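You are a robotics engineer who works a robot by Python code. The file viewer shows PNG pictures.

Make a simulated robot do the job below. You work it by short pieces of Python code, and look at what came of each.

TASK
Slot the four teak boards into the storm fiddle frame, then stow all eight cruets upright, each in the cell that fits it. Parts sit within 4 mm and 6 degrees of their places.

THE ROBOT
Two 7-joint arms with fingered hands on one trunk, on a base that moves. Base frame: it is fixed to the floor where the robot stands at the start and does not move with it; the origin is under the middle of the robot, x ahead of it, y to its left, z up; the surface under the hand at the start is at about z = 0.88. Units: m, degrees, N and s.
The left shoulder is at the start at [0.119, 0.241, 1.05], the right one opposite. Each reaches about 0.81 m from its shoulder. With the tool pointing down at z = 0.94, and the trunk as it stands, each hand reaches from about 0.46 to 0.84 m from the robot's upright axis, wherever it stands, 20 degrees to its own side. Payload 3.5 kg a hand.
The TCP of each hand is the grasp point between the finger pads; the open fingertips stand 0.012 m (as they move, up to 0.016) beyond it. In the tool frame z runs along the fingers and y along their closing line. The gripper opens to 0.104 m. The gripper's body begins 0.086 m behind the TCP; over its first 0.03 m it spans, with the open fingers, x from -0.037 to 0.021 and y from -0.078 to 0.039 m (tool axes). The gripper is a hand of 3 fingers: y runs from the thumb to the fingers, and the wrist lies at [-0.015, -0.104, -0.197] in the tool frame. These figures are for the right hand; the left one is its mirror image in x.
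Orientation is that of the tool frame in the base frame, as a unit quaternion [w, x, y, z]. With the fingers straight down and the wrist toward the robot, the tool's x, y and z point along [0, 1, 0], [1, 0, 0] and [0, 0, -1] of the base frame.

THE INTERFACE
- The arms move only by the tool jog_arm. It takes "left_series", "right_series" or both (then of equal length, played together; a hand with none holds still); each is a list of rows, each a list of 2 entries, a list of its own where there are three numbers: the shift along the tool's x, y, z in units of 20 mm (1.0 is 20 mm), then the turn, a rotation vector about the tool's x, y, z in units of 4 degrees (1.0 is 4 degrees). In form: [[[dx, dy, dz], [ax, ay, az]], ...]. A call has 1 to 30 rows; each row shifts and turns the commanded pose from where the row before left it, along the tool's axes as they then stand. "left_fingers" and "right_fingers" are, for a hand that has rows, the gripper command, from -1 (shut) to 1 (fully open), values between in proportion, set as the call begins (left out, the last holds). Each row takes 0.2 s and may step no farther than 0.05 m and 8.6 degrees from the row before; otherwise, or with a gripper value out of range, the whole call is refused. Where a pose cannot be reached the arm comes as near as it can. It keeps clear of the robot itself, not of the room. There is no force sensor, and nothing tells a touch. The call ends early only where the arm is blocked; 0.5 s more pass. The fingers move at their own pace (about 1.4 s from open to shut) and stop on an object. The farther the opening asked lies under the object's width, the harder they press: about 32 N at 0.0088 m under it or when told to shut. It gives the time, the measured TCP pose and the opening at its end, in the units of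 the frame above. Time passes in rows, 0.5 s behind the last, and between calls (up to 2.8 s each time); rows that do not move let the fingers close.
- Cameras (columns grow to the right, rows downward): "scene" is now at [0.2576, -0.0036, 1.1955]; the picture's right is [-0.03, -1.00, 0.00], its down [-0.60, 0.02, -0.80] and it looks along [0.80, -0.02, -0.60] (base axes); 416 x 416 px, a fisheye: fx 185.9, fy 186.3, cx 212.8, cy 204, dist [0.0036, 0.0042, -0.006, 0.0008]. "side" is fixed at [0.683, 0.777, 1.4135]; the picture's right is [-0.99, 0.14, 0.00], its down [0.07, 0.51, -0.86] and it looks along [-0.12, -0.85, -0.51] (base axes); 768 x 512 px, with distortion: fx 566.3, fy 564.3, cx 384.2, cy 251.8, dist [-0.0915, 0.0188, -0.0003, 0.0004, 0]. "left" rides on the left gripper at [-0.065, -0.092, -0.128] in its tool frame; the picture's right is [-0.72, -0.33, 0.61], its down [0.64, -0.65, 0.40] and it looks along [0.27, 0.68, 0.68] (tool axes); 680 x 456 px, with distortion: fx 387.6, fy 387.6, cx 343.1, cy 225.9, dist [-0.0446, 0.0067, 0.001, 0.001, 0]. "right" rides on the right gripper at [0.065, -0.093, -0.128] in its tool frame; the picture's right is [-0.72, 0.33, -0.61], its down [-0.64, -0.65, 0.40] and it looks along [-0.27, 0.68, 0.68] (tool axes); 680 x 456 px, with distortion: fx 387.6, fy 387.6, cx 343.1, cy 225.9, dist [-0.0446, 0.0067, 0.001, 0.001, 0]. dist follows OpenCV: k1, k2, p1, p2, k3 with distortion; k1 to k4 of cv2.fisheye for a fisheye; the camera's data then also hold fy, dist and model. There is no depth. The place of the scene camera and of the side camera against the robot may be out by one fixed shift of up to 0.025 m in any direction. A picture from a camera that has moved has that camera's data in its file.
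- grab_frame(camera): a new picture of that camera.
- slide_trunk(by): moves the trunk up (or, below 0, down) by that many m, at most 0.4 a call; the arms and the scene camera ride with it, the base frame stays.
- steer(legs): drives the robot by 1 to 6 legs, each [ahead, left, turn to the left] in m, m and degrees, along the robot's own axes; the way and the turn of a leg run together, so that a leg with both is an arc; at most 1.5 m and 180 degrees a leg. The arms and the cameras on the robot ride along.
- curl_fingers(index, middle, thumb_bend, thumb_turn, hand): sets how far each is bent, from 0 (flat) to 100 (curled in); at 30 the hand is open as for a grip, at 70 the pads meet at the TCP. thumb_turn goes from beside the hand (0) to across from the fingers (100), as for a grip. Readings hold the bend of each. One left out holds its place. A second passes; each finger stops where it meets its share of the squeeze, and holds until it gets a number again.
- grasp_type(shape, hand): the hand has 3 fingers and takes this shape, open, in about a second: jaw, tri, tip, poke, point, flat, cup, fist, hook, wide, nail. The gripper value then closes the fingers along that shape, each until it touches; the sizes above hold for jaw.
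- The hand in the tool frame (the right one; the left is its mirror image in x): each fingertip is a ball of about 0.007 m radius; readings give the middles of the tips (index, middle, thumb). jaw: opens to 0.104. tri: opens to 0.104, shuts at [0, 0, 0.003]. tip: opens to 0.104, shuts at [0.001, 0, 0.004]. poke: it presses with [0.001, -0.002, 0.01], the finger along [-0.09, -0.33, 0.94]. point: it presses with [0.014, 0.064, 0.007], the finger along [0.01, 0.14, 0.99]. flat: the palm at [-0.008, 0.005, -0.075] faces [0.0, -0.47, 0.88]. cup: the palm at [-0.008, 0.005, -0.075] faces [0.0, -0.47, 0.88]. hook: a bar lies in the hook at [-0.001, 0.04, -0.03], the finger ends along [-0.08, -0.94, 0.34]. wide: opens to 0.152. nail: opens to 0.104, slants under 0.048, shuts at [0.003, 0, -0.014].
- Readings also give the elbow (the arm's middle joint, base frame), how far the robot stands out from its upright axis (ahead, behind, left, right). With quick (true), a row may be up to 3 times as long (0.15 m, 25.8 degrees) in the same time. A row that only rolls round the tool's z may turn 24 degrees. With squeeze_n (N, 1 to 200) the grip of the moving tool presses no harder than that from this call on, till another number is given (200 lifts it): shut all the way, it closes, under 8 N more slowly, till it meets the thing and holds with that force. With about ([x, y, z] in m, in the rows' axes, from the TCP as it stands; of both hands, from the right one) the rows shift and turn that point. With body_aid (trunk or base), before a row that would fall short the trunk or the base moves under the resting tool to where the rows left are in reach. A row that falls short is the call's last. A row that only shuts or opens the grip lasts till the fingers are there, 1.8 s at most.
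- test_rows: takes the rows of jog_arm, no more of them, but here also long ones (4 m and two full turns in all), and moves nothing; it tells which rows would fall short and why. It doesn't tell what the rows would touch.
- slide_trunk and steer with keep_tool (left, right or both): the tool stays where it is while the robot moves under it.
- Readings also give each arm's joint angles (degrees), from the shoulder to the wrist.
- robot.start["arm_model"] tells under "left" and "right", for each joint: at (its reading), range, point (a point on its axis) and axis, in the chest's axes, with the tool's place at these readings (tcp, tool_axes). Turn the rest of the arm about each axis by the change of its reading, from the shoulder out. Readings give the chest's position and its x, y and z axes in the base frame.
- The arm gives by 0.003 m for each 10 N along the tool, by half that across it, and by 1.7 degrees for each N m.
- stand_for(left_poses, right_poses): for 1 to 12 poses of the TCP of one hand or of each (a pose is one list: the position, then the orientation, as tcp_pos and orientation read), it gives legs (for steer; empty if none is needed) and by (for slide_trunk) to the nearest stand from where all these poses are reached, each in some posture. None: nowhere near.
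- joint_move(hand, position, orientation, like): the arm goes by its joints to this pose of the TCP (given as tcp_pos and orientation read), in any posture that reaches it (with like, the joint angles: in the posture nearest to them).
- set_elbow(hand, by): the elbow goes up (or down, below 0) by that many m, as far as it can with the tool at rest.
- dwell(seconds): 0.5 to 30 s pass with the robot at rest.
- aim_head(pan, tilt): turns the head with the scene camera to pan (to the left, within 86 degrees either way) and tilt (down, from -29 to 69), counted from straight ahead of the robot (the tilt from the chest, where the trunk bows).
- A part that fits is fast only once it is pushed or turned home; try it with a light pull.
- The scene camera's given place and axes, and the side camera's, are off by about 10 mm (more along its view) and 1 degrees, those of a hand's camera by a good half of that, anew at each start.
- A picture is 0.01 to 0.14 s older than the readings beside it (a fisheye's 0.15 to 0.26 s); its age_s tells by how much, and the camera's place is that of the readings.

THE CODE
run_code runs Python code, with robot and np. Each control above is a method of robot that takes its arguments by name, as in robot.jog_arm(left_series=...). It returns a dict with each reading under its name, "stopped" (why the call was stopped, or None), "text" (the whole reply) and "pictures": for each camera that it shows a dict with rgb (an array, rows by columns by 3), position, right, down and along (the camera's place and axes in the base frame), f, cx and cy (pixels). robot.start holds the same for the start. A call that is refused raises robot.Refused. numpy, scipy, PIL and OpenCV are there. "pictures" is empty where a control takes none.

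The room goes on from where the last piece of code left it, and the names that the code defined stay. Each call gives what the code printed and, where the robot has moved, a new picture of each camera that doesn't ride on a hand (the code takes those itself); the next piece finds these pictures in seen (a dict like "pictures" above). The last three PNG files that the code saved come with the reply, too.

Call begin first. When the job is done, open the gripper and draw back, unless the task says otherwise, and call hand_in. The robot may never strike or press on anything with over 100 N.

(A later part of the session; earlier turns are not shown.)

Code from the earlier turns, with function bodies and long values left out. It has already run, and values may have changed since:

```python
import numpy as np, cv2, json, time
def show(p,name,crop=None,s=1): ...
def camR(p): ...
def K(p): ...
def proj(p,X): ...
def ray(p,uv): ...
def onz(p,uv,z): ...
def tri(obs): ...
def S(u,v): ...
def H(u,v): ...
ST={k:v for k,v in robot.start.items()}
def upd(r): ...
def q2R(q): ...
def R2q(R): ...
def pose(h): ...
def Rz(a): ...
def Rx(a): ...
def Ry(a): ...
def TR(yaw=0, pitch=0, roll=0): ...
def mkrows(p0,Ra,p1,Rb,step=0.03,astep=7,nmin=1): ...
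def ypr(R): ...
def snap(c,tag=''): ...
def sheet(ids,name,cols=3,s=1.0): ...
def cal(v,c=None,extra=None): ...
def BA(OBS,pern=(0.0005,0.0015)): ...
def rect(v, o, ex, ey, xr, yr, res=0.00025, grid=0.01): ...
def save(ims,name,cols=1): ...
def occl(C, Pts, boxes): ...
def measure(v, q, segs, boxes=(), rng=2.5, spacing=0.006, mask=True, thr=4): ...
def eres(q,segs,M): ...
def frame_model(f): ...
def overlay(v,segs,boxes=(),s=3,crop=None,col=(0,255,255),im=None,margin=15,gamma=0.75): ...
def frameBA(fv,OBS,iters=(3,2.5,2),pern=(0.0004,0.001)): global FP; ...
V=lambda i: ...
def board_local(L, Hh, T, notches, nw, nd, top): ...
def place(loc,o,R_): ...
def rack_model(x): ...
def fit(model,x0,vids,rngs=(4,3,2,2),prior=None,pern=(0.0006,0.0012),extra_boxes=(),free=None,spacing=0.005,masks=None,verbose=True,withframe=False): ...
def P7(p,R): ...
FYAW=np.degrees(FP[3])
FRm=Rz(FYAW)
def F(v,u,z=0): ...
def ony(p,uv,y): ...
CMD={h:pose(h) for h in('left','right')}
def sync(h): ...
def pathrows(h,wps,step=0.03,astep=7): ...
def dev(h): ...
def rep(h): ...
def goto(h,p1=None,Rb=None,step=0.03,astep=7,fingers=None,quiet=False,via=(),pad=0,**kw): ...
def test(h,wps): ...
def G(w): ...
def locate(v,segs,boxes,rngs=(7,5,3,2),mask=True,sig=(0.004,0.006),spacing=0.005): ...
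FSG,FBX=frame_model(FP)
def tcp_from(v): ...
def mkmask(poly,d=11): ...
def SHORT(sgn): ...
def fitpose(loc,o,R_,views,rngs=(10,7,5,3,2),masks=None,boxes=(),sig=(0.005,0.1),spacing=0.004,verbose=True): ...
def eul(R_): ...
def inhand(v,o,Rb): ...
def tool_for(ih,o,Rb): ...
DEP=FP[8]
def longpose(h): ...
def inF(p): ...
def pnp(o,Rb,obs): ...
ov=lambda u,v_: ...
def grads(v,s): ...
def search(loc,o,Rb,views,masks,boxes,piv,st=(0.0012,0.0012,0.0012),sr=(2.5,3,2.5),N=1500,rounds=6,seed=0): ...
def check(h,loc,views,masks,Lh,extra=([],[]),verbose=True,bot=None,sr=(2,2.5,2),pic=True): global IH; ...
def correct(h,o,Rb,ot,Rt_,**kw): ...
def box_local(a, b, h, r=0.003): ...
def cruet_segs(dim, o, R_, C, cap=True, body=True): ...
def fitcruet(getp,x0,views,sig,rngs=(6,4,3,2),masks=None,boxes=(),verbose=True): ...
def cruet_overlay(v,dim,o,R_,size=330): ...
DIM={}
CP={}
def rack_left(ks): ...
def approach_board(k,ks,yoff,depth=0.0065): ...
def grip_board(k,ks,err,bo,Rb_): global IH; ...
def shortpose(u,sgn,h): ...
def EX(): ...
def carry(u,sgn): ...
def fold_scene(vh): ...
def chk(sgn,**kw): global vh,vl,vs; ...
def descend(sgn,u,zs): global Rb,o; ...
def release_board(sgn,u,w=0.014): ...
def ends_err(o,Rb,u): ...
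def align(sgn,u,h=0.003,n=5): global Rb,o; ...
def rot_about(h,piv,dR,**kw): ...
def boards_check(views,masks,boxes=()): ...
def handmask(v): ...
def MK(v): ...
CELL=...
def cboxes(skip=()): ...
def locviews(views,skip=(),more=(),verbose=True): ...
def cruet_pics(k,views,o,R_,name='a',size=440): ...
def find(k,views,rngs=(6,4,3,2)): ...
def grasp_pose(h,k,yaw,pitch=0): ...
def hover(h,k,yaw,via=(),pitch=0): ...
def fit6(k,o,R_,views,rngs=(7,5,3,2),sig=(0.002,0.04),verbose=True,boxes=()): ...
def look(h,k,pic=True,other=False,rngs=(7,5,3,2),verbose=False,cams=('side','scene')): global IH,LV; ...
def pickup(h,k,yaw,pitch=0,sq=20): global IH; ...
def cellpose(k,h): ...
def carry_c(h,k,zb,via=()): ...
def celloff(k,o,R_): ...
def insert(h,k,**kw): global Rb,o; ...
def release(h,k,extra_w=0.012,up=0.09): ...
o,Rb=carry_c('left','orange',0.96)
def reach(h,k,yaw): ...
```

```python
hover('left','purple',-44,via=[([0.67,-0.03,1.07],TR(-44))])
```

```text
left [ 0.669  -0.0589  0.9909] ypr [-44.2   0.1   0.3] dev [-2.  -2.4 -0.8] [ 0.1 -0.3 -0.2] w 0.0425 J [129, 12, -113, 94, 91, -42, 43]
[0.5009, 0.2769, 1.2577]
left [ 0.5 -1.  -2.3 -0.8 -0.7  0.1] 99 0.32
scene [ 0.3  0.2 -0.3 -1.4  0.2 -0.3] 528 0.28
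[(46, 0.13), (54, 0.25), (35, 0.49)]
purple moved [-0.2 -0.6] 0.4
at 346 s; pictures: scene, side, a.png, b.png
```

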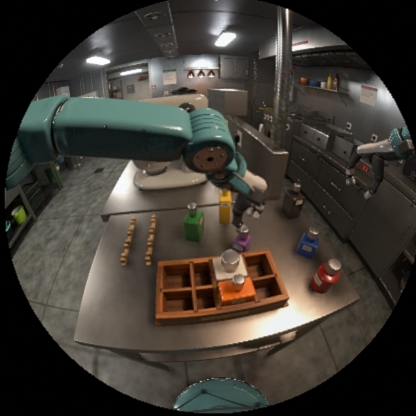

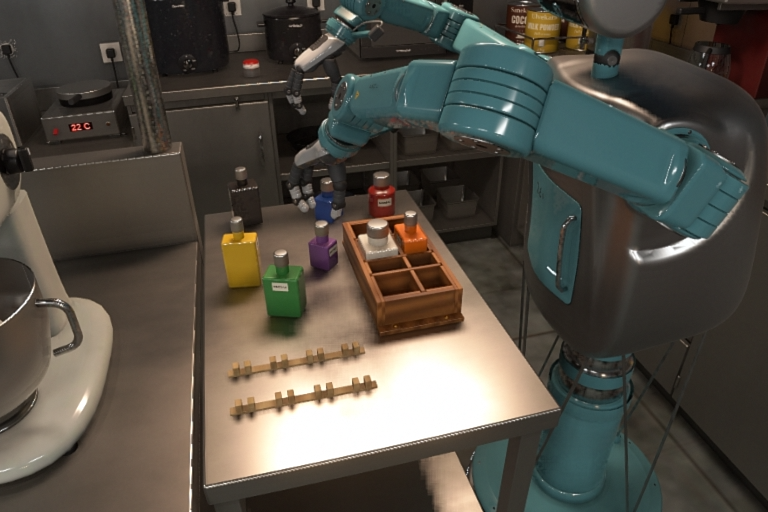

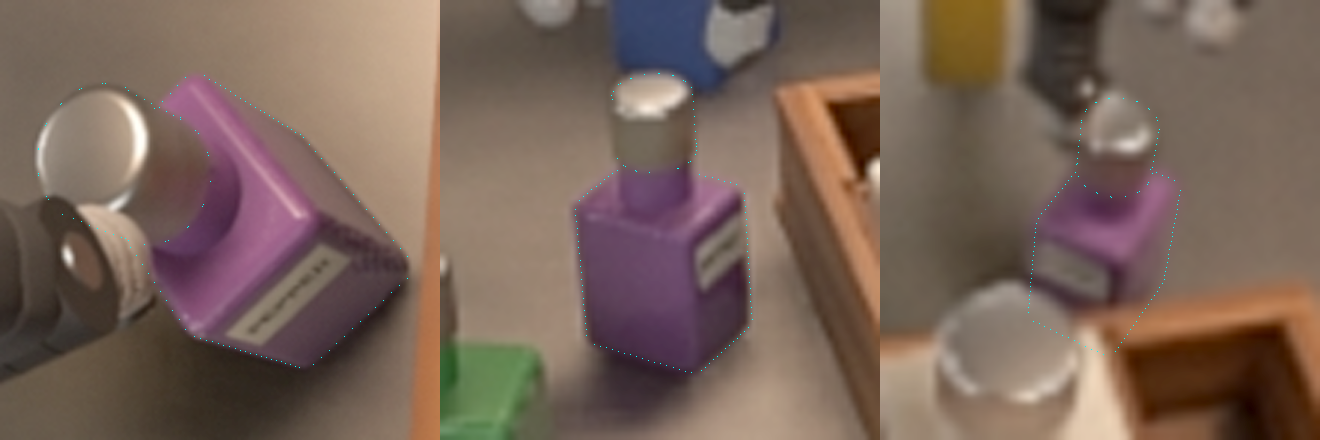

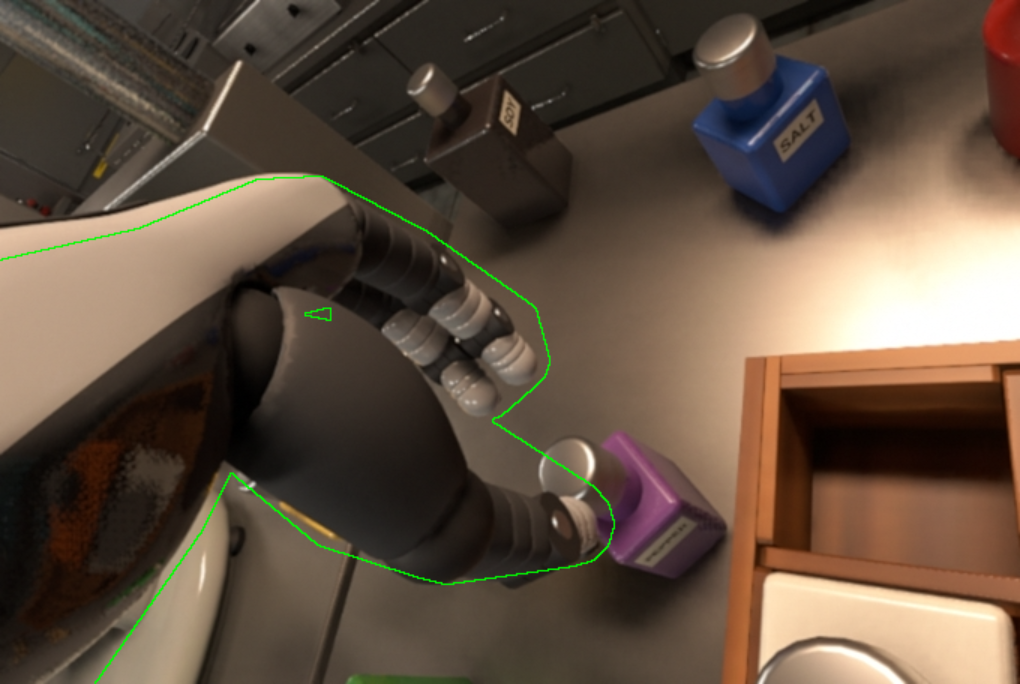

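```python
o,Rb=pickup('left','purple',-44)
assert abs(o[2]-0.9005)<0.005
o,Rb=carry_c('left','purple',1.0,via=[([0.60,0.045],TR(-15))])
```

```text
left [ 0.6711 -0.0558  0.956 ] ypr [-44.2   0.1   0.3] dev [-1.1 -0.3 -1.2] [ 0.1 -0.3 -0.2] w 0.0425 J [125, 11, -115, 95, 85, -40, 47]
left [ 0.6711 -0.056   0.9565] ypr [-44.2   0.1   0.3] dev [-1.1 -0.5 -0.7] [ 0.1 -0.3 -0.2] w 0.0143 J [125, 11, -115, 95, 85, -40, 47]
[[-0.007, 0.015, 0.0037], [0.0109, 0.0143, 0.0043], [-0.0002, -0.0156, 0.0034]]
left [ 0.6704 -0.0566  0.9765] ypr [-44.4   0.2   0.3] dev [-1.8 -1.1 -0.7] [ 0.  -0.4 -0.4] w 0.0143 J [126, 12, -114, 95, 88, -42, 45]
[[-0.007, 0.015, 0.0037], [0.0109, 0.0143, 0.0043], [-0.0002, -0.0156, 0.0034]]
[(33, 0.22), (51, 0.22), (45, 0.81)]
slip [ 1.6 -1.9 -1.4] [ 0.8  0.3 -0.5] | bottom off cell [ 142.1 -107.9  -31.3] eul [-42.24   0.64   0.3 ]
[0.5174 0.0327 1.0144] [-2.0931  0.9551  0.058 ]
left [0.5153 0.0318 1.0126] ypr [-2.4  1.2  0.1] dev [-2.1 -0.9 -1.8] [ 0.  -0.3 -0.3] w 0.0134 J [146, 16, -107, 136, 82, -74, 118]
[0.4442, 0.2986, 1.3327] [[-0.0083, 0.0125, 0.0042], [0.0109, 0.0143, 0.0035], [0.0011, -0.0164, 0.0031]]
[(37, 0.25), (54, 0.34), (17, 1.22)]
slip [ 0.6 -0.1  0.6] [0.2 0.3 4.3] | bottom off cell [-1.6 -0.   5.8] eul [-4.5  -0.18  0.37]
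at 358 s; pictures: scene, side, a.png, b.png
```

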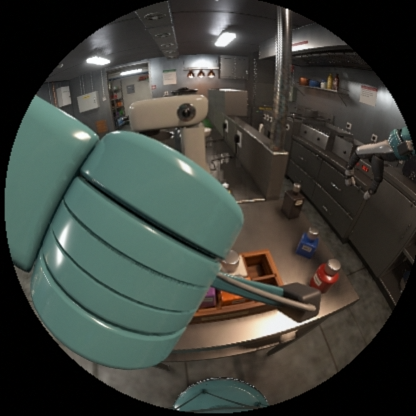

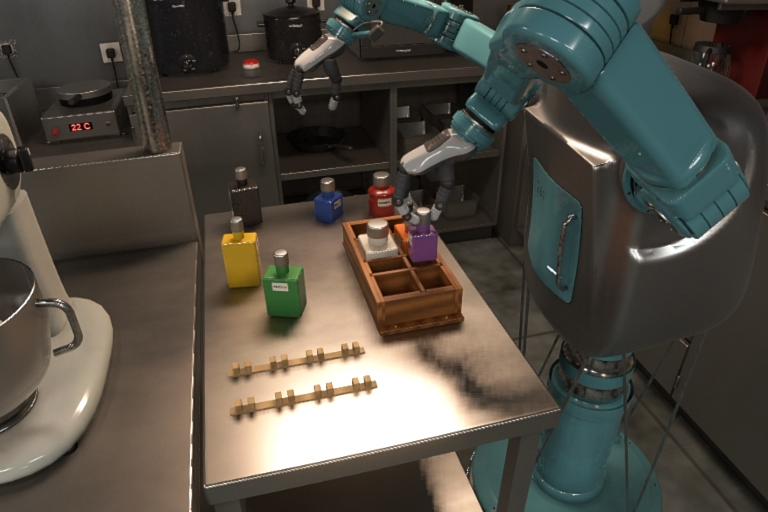

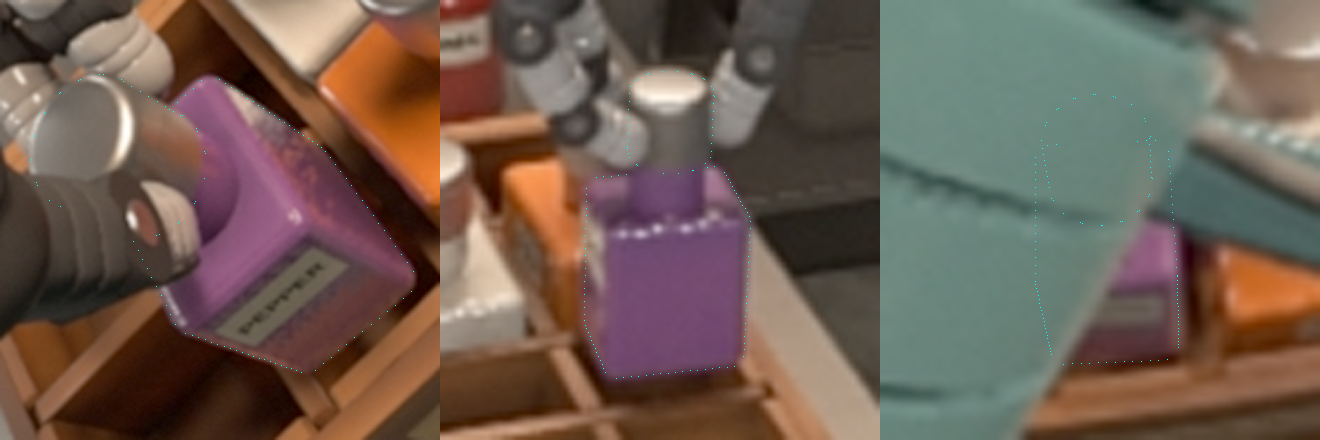

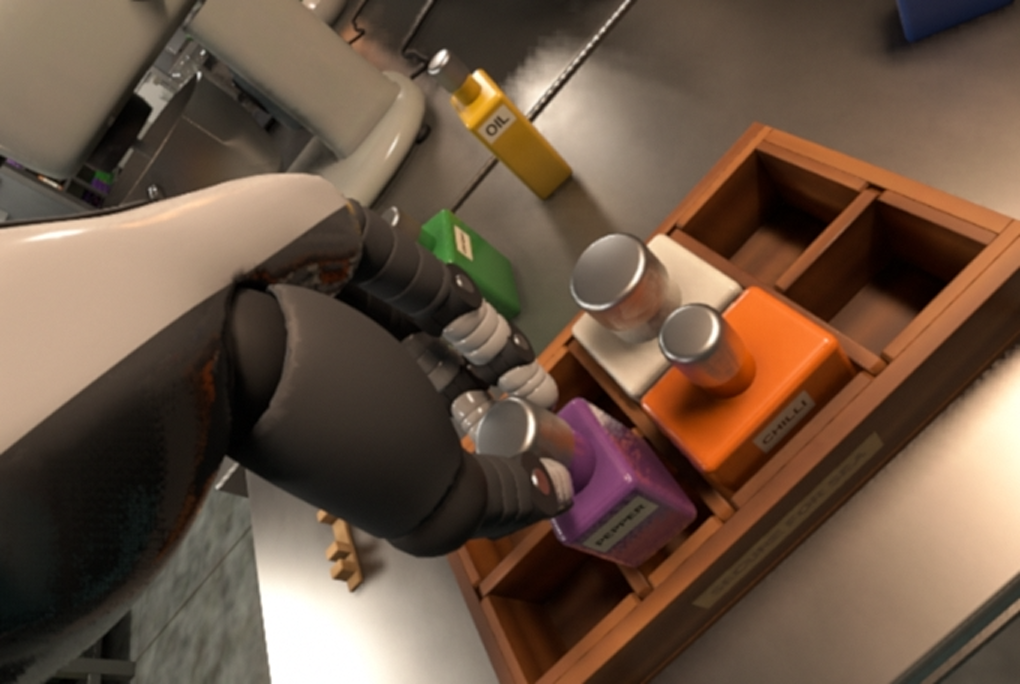

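```python
def release(h,k,extra_w=0.012,cams=('side','scene')):
    d,a=celloff(k,o,Rb)
    goto(h,CMD[h][0]+[0,0,(-43.2-0.7-d[2])/1000],step=0.001,pad=2,quiet=True)
    goto(h,fingers=G(2*DIM[k][3]+extra_w),pad=4)
    goto(h,CMD[h][0]+[0,0,0.03],step=0.006,pad=1,quiet=True)
    CP[k]=(cellpose(k,-DEP)[0],FYAW+CELL[k][2])
    views=[snap(h)]+[snap(c_) for c_ in cams]; locviews(views,verbose=False)
    o2,R2=fit6(k,CP[k][0],Rz(CP[k][1]),views,rngs=(5,3,2)); print('placed',k,[np.round(x,1) for x in celloff(k,o2,R2)]); cruet_pics(k,views,o2,R2,'c')
    p=CMD[h][0].copy(); p[2]=max(p[2],1.06); goto(h,p,step=0.02,quiet=True)
if insert('left','purple',cams=('side',)): release('left','purple',cams=('side',))
```

```text
[(38, 0.22), (51, 0.26)]
slip [ 0.9  1.4 -0.2] [-0.4 -0.1 -3.2] | bottom off cell [-0.5  0.6  3.4] eul [ 3.1  -0.34 -0.4 ]
[(33, 0.35), (53, 0.3)]
slip [-0.5 -0.6  0.5] [-0.1  1.2 -9.4] | bottom off cell [-0.8  0.5  3.8] eul [ 9.44 -0.22  1.29]
[(39, 0.26), (50, 0.32)]
slip [ 0.8 -0.8 -0.1] [0.4 0.1 5.7] | bottom off cell [-0.1  1.3  3.7] eul [-5.63  0.27  0.06]
[(38, 0.29), (49, 0.29)]
slip [-0.1 -0.3  0.2] [0.  0.2 0.1] | bottom off cell [0.4 0.6 4.4] eul [-0.29 -0.13  0.16]
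not aligned
at 365 s; pictures: scene, side, a.png
```

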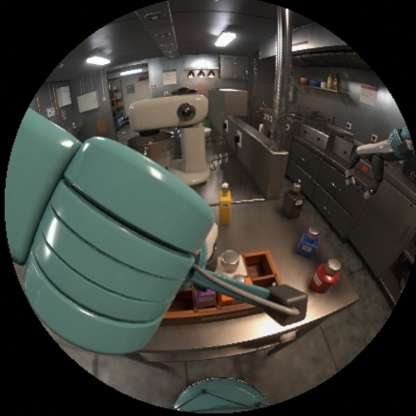

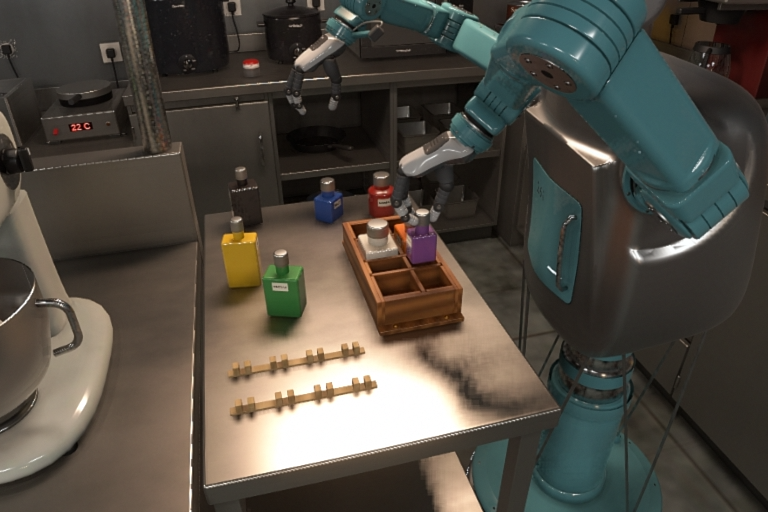

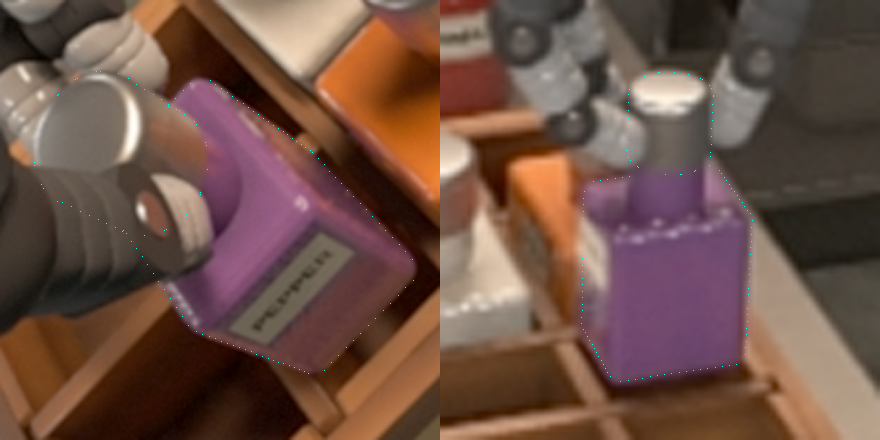

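```python
goto('left',pad=6,squeeze_n=12); print(ST['left_fingertips'])
o,Rb=look('left','purple',cams=('side',))
def insert(h,k,**kw):
    global o,Rb
    for it in range(7):
        d,a=celloff(k,o,Rb)
        if d[2]<6 and np.abs(d[:2]).max()<1.0 and np.abs(a).max()<1.3: break
        ot,Rt_=cellpose(k,0.004); g=1.0 if np.abs(d[:2]).max()>2.5 else 0.75
        ot=np.r_[o[:2]+g*(ot[:2]-o[:2]),ot[2]]
        correct(h,o,Rb,ot,Rt_,step=0.003,astep=1.5,pad=2,quiet=True); o,Rb=look(h,k,rngs=(6,4,3,2),**kw)
    else: print('not aligned'); return False
    for zb in(-6,-24,-42):
        d,a=celloff(k,o,Rb); mv=np.r_[-0.5*d[:2],zb-d[2]]/1000
        goto(h,CMD[h][0]+FRm@mv,step=0.003,pad=1,quiet=zb!=-42); o,Rb=look(h,k,rngs=(4,3,2),**kw); d,a=celloff(k,o,Rb)
        if abs(d[2]-zb)>2.5 or np.abs(a[:2]).max()>3 or abs(a[2])>6: print('not following'); show(LV[0],'b',None,1.5); return False
    show(LV[0],'b',None,1.5); return True
if insert('left','purple',cams=('side',)): release('left','purple',cams=('side',))
```

```text
left [0.5174 0.0335 1.0113] ypr [-5.1  1.3 -1.3] dev [-2.7  0.7 -2.5] [-0.1 -0.4 -0.6] w 0.0135 J [145, 19, -108, 137, 80, -72, 116]
[[-0.0062, 0.014, 0.0035], [0.0115, 0.0143, 0.004], [0.0002, -0.0173, 0.0024]]
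[(41, 0.26), (50, 0.32)]
slip [-1.1  0.   0.1] [-0.  -1.3  2.4] | bottom off cell [ 0.4 -0.6  4.2] eul [-2.87 -0.14 -1.06]
[(39, 0.21), (48, 0.34)]
slip [1.6 0.6 0.6] [-0.3 -0.2 -0.3] | bottom off cell [ 0.3 -1.1  3.7] eul [ 0.66 -0.49 -0.02]
[(39, 0.22), (49, 0.25)]
slip [ 0.5 -1.5 -0.1] [ 0.2  0.1 -0. ] | bottom off cell [-0.4  0.1  4.4] eul [0.18 0.18 0.08]
[(37, 0.34), (47, 0.48)]
slip [0.4 0.9 0.7] [ 0.9  0.2 -0. ] | bottom off cell [-0.2  0.3 -6.8] eul [0.27 1.23 0.38]
[(23, 0.26), (35, 0.49)]
slip [-0.2  3.  -0.7] [-1.7  0.6 -0.6] | bottom off cell [  1.    1.6 -23.9] eul [ 0.87 -0.72  0.7 ]
left [0.5182 0.031  0.9657] ypr [-2.4  0.7 -0.1] dev [-2.2 -0.8 -2.4] [ 0.2 -0.6 -0.1] w 0.0142 J [141, 13, -112, 138, 74, -73, 125]
[(10, 0.31), (23, 0.25)]
slip [-0.5 -2.8  0.5] [ 0.7 -0.2 -2.4] | bottom off cell [  0.1   0.  -42.7] eul [3.25 0.01 0.62]
left [0.5176 0.0311 0.9643] ypr [-2.4  0.7 -0.1] dev [-2.8 -0.7 -2.6] [ 0.2 -0.6 -0.1] w 0.0327 J [141, 13, -112, 138, 74, -73, 125]
[(25, 0.45), (27, 0.43)]
placed purple [array([  0.2,   0. , -43.3]), array([0.5, 0.4, 3.4])]
at 378 s; pictures: scene, side, a.png, b.png, c.png
```

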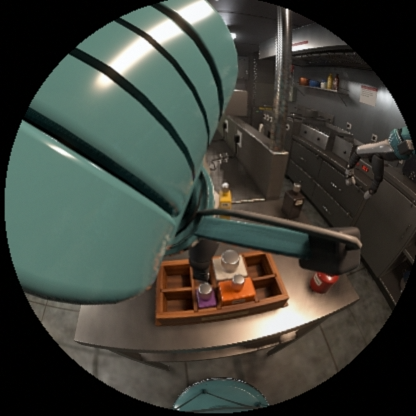

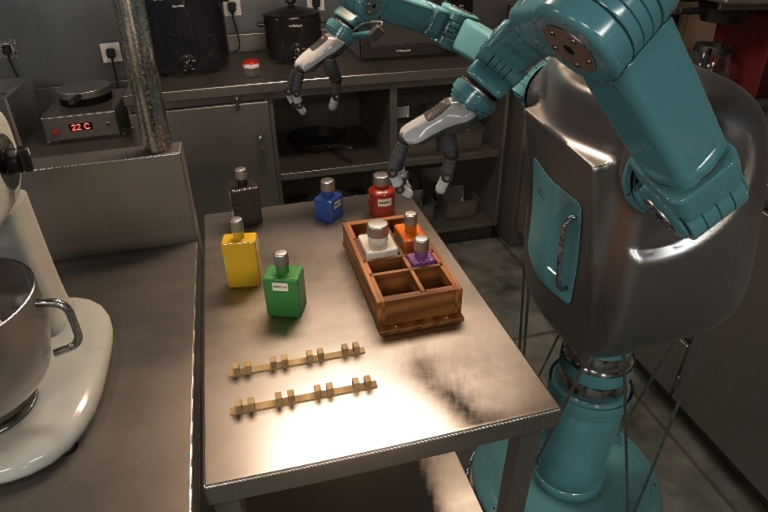

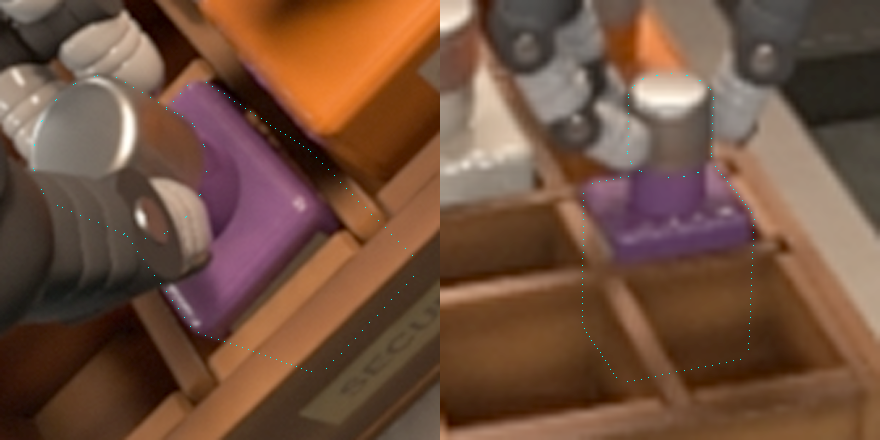

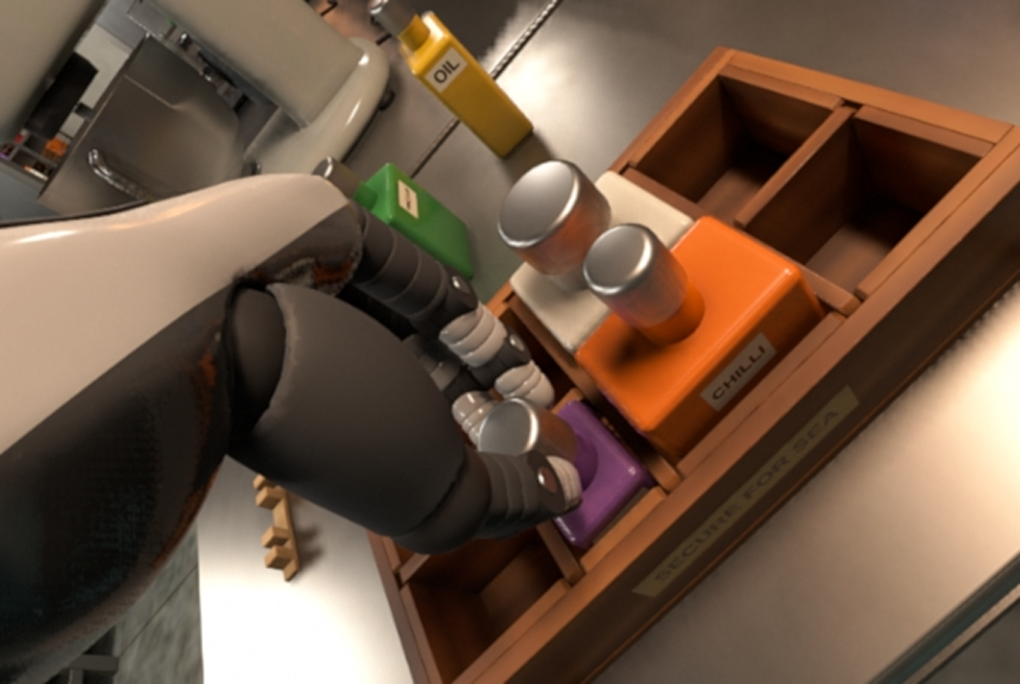

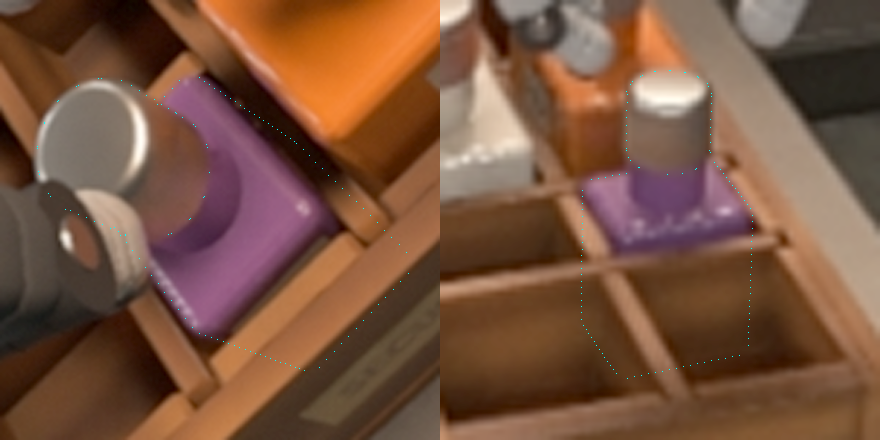

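```python
goto('left',[0.60,0.12,1.08],TR(0),quiet=True)
PARKL=([0.50,0.46,1.08],TR(20)); t=test('left',[([0.60,0.3,1.08],TR(10)),PARKL]); print(t[:100])
goto('left',*PARKL,via=[([0.60,0.3,1.08],TR(10))]); print(ST['left_elbow'])
hover('right','blue',-30)
```

```text
every row is in reach
left fingertips at the last pose, as now bent (base frame): [[0.524, 0.463, 1.
left [0.4988 0.4622 1.0786] ypr [19.6  0.5 -0.2] dev [-1.2  2.2 -1.4] [-0.1 -0.5 -0.4] w 0.0327 J [150, 104, -98, 130, 81, -101, 41]
[0.2017, 0.5384, 1.0961]
right [ 0.655  -0.2344  0.9936] ypr [-29.7   0.1   0.5] dev [ 2.1 -1.6  1.5] [ 0.3 -0.3  0.3] w 0.0472 J [125, 48, -106, 121, 68, -90, 102]
[0.4323, -0.4461, 1.2137]
right [0. 0. 0. 0. 0. 0.] 0 nan
scene [ 0.2  0.3 -0.6 -1.1 -0.2 -0.6] 498 0.26
[(56, 0.17), (61, 0.27), (34, 0.6)]
blue moved [ 1.1 -0.4] 0.2
at 386 s; pictures: scene, side, a.png, b.png
```

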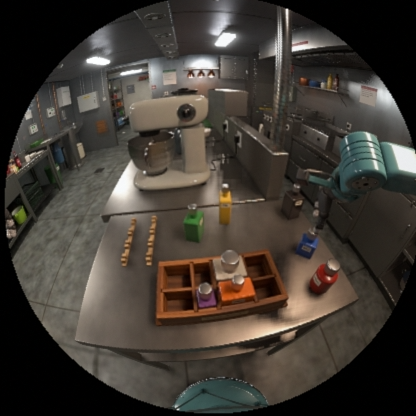

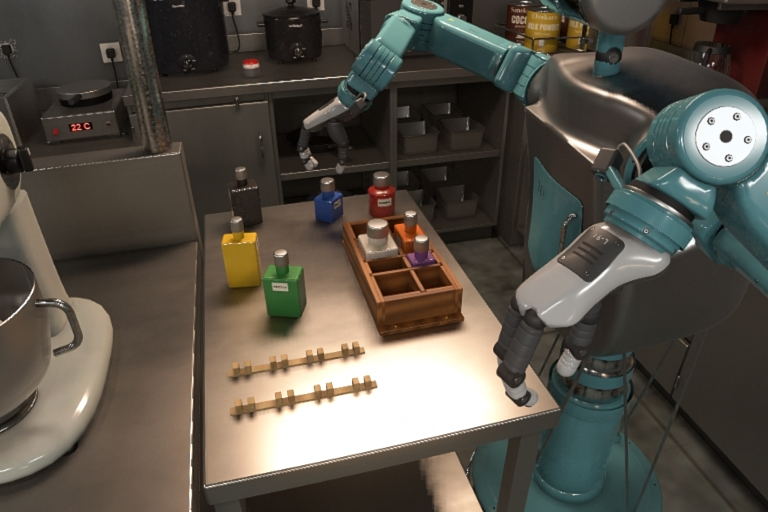

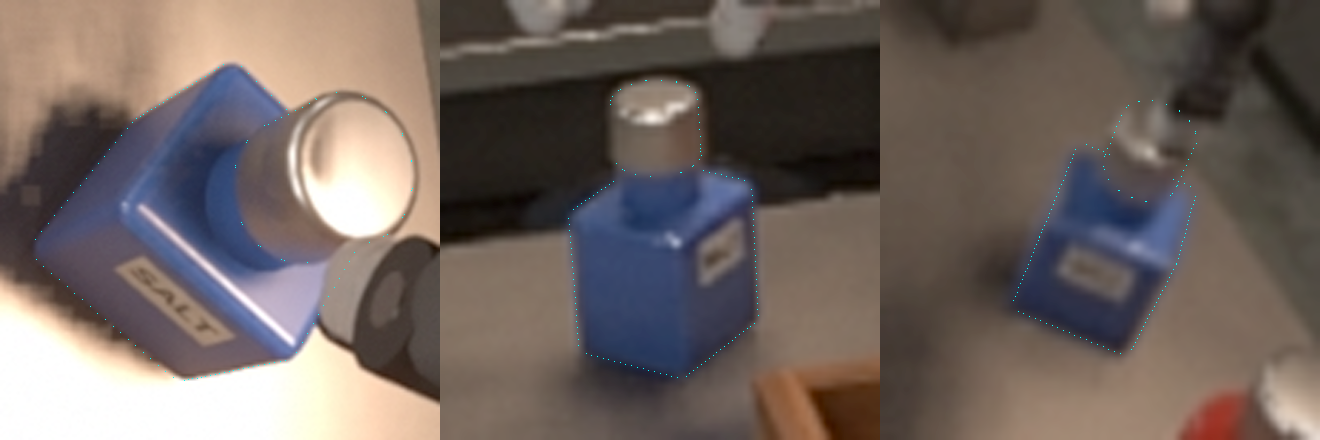

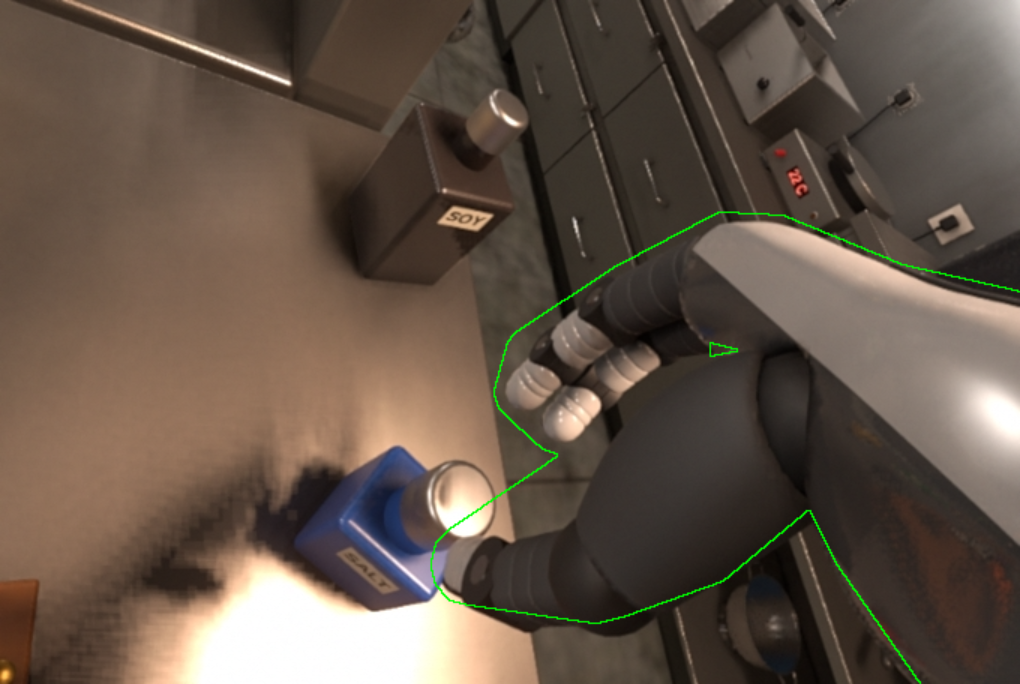

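```python
o,Rb=pickup('right','blue',-30,sq=14)
assert abs(o[2]-0.9005)<0.005
o,Rb=carry_c('right','blue',0.99)
```

```text
right [ 0.6546 -0.2335  0.957 ] ypr [-29.7   0.2   0.4] dev [ 2.1 -1.3  1. ] [ 0.2 -0.4  0.3] w 0.0472 J [121, 48, -110, 122, 63, -88, 105]
right [ 0.6547 -0.2335  0.9572] ypr [-29.7   0.2   0.4] dev [ 2.2 -1.3  1.2] [ 0.2 -0.4  0.3] w 0.0193 J [121, 48, -110, 122, 63, -88, 105]
[[0.0063, 0.0143, 0.0039], [-0.011, 0.0159, 0.0041], [0.0003, -0.0202, 0.003]]
right [ 0.6555 -0.2327  0.9765] ypr [-29.7   0.1   0.4] dev [ 3.  -0.5  0.5] [ 0.3 -0.2  0.3] w 0.0195 J [123, 48, -108, 121, 65, -89, 103]
[[0.0071, 0.0133, 0.0045], [-0.0098, 0.0151, 0.003], [0.0003, -0.0202, 0.003]]
[(45, 0.12), (59, 0.23), (40, 0.53)]
slip [-1.5 -1.8 -0.9] [ 0.6 -0.2 -3.7] | bottom off cell [ 100.8 -162.   -31.1] eul [-39.68   0.67  -0.35]
[ 0.5332 -0.0824  1.0156] [9.9364 0.7633 0.6648]
right [ 0.535  -0.0827  1.0175] ypr [10.   0.8  0.8] dev [ 1.8 -0.3  1.9] [ 0.2 -0.   0. ] w 0.0187 J [127, 36, -93, 140, 75, -84, 97]
[0.4627, -0.3963, 1.2398] [[0.0063, 0.0137, 0.0043], [-0.011, 0.0147, 0.0036], [0.0003, -0.0202, 0.003]]
[(42, 0.21), (43, 0.39), (52, 0.28)]
slip [ 0.9  1.1 -1. ] [0.1 0.7 0.8] | bottom off cell [1.6 0.5 9.3] eul [-0.85  0.12  0.89]
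at 398 s; pictures: scene, side, a.png, b.png
```

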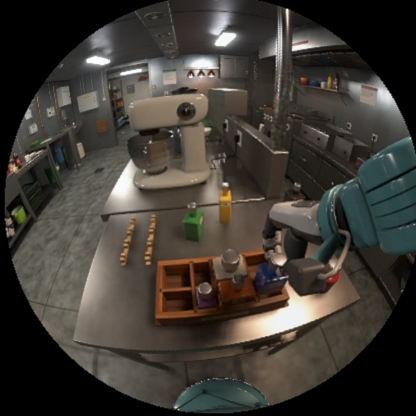

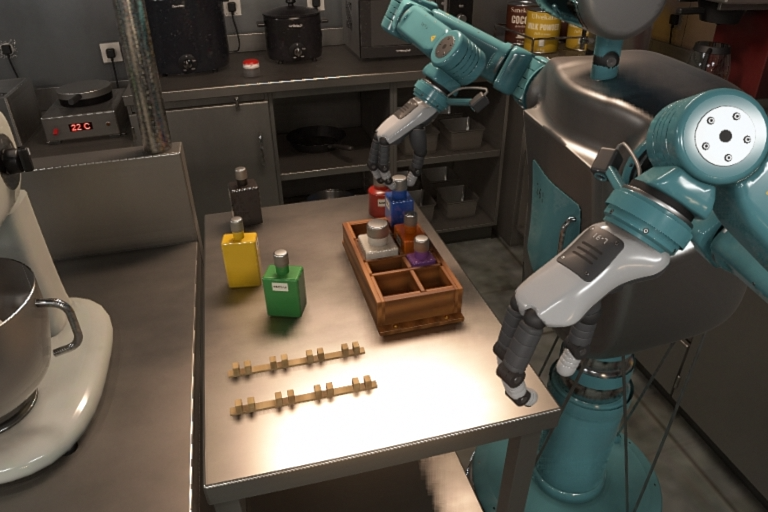

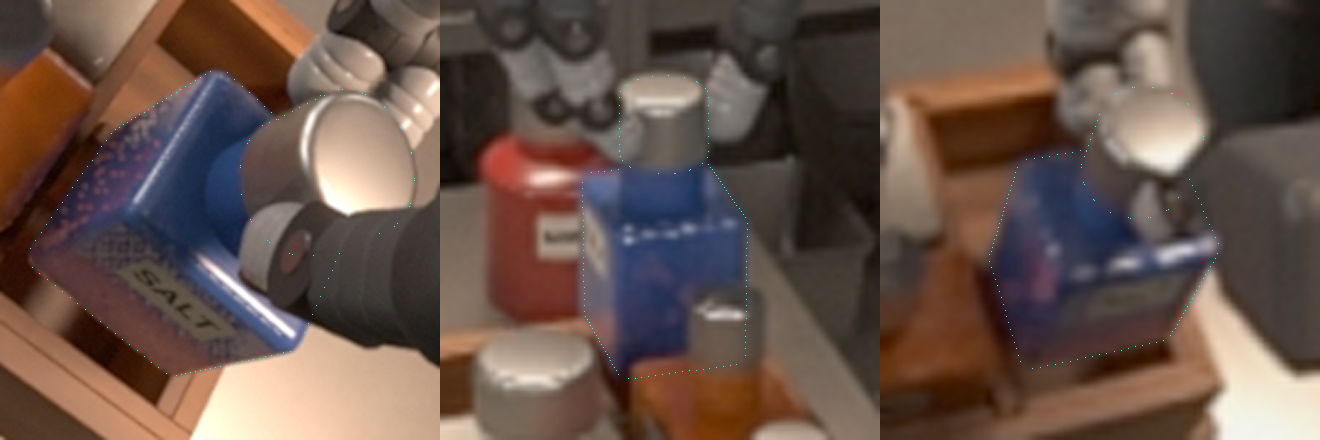

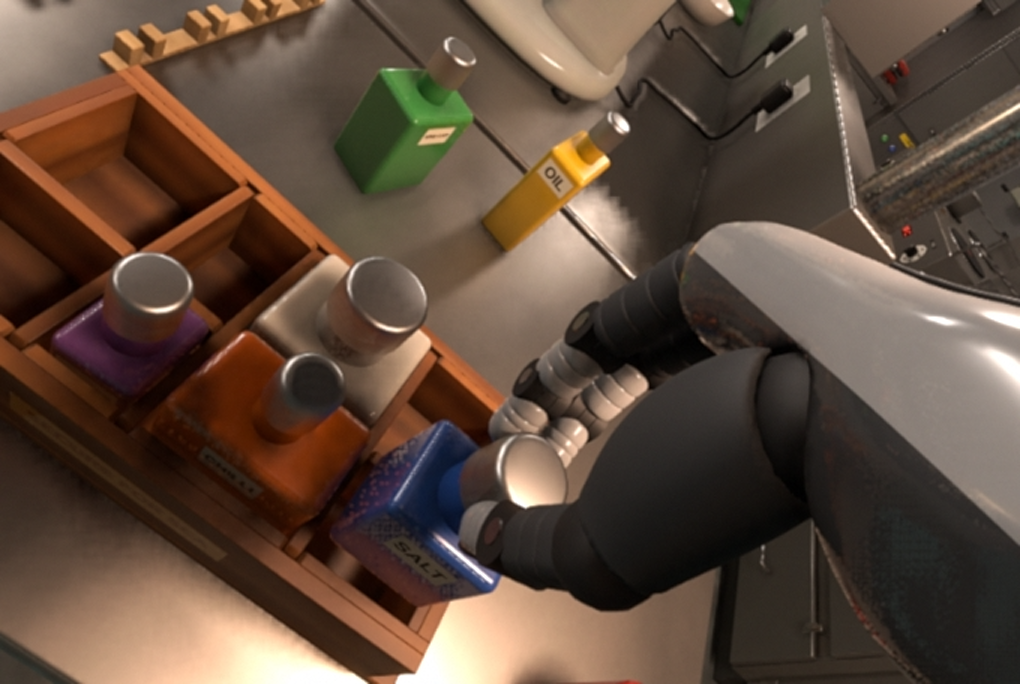

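```python
if insert('right','blue'): release('right','blue')
```

```text
[(39, 0.2), (46, 0.75), (36, 0.52)]
slip [ 0.1 -0.5  1.5] [-0.1  0.3  0.1] | bottom off cell [ 0.9 -0.7  3.5] eul [-0.15 -0.43  0.31]
[(41, 0.32), (43, 0.58), (47, 0.45)]
slip [ 2.3 -2.1  0.3] [ 1.7  1.2 -0.1] | bottom off cell [-0.8  1.2 -6.6] eul [0.15 1.21 1.47]
[(18, 0.13), (29, 0.57), (22, 0.5)]
slip [-3.4  1.2 -1. ] [-1.1 -1.8 -0.7] | bottom off cell [  0.8  -0.1 -23.5] eul [ 0.79  0.05 -0.23]
right [ 0.5352 -0.0839  0.9672] ypr [10.9  1.2 -0. ] dev [ 3.9 -1.8  2.3] [ 0.3 -0.4  0.1] w 0.0188 J [121, 35, -100, 143, 63, -83, 102]
[(17, 0.29), (18, 0.43), (24, 0.73)]
slip [-0.9  0.4 -0.8] [-1.  -3.1  6.3] | bottom off cell [  2.3  -3.7 -41.7] eul [-5.7  -1.31 -3.02]
right [ 0.5334 -0.083   0.9655] ypr [10.9  1.2 -0. ] dev [ 2.1 -0.9  2.8] [ 0.3 -0.4  0.1] w 0.0378 J [121, 34, -101, 143, 62, -84, 102]
[(21, 0.35), (20, 0.52), (20, 0.31)]
placed blue [array([ -0.8,   2.9, -42.7]), array([ 2.2,  0.9, -0.4])]
at 409 s; pictures: scene, side, a.png, b.png, c.png
```

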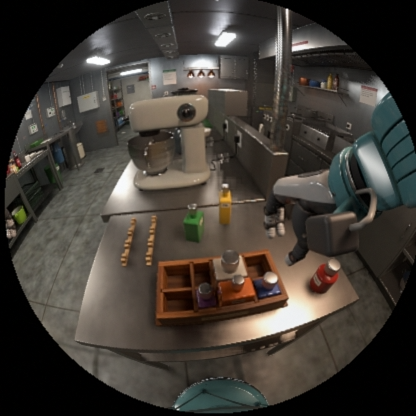

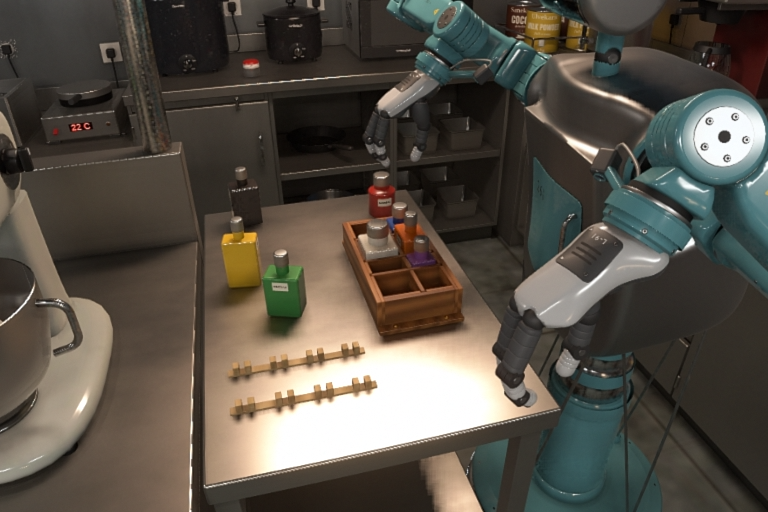

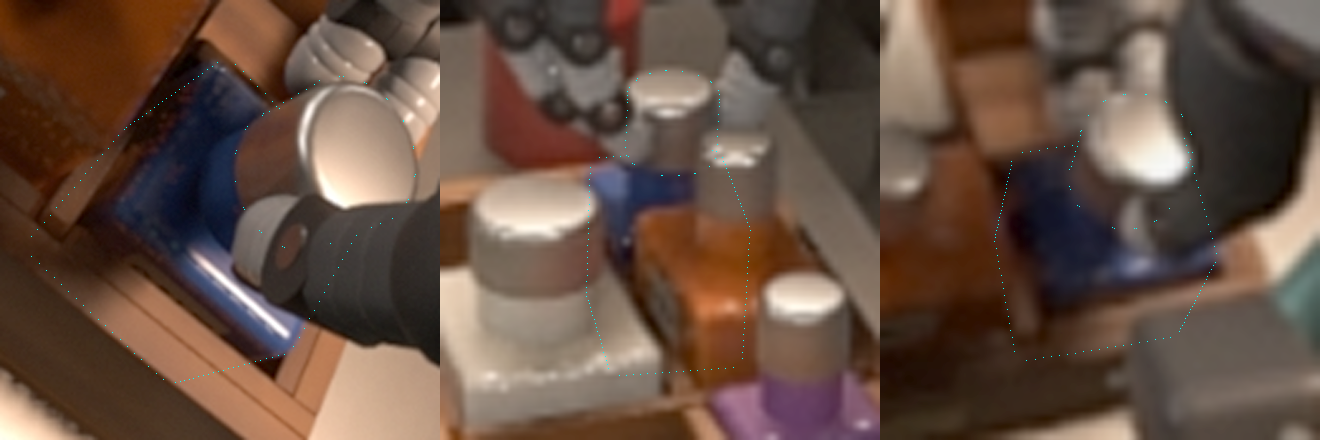

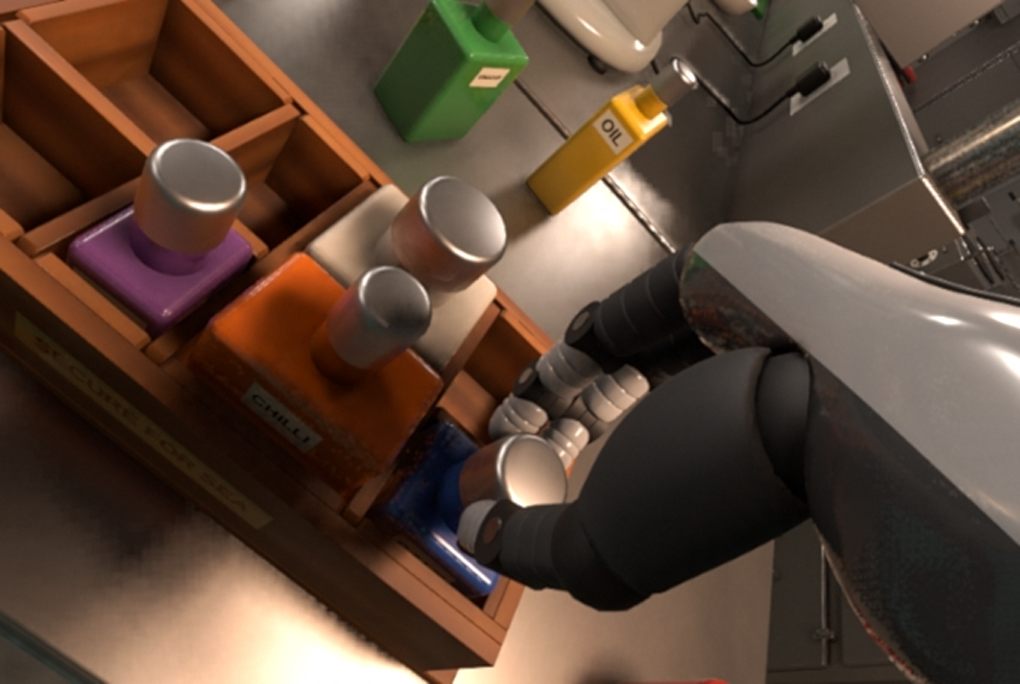

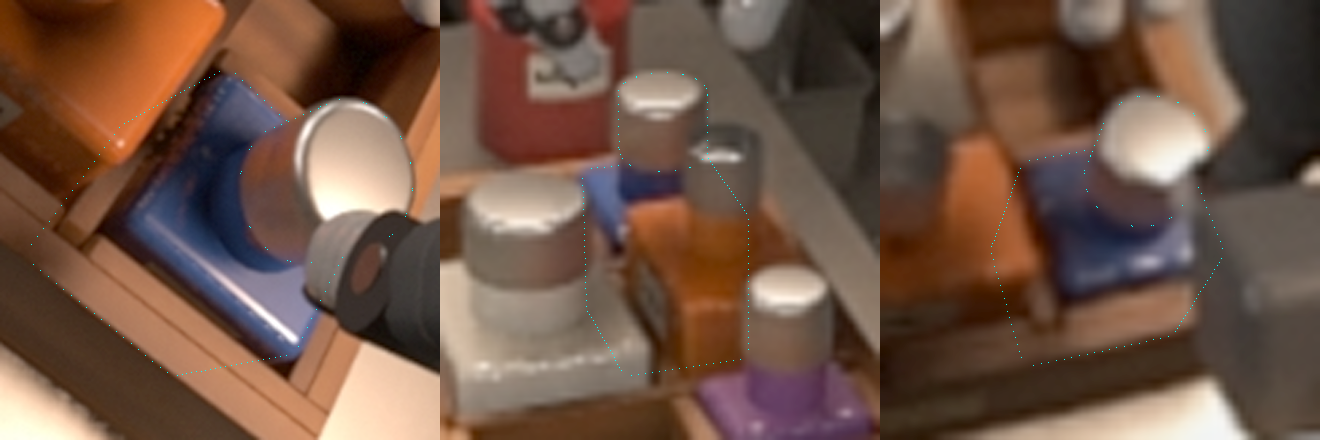

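```python
goto('right',[0.60,-0.07,1.06],TR(10,-10),pad=2)
vr=snap('right'); locviews([vr])
def topview(v,z,res=0.00025,xr=(-0.13,0.13)): return rect(v,F(0,0,z),-FRm[:,1],FRm[:,0],xr,(-0.075,0.075),res=res)
save([topview(vr,-DEP+0.049)],'a'); show(vr,'b',None,2)
for k in('purple','blue','orange','white'):
    o_,yw=CP[k]; gp_=lambda x:(DIM[k],o_+np.r_[x[:2],x[3]],Rz(yw+np.degrees(x[2])))
    x=fitcruet(gp_,np.zeros(4),[vr],[0.002,0.002,0.06,0.0005],rngs=(5,3,2),masks=[MK(vr)],boxes=FBX+EX()[1]+cboxes([k])); print(k,np.round(x[[0,1,3]]*1000,1),np.degrees(x[2]))
```

```text
right [ 0.6018 -0.0705  1.0609] ypr [10.4 -9.7  0.4] dev [ 1.8 -0.5  0.9] [ 0.4 -0.2  0.3] w 0.0378 J [126, 31, -90, 113, 89, -84, 73]
right [ -6.2   0.8  -1.1   0.7 -17.    0.4] 365 0.37
[(16, 1.1)]
purple [-0.4 -0.4  0. ] -0.06646349317690134
[(34, 0.77)]
blue [-1.5 -0.8 -0.1] -4.042015316960354
[(54, 0.25)]
orange [-0.7  0.4  0.2] -0.36687565268123556
[(64, 0.26)]
white [ 1.   0.4 -0. ] 0.06118938049719615
at 410 s; pictures: scene, side, a.png, b.png
```

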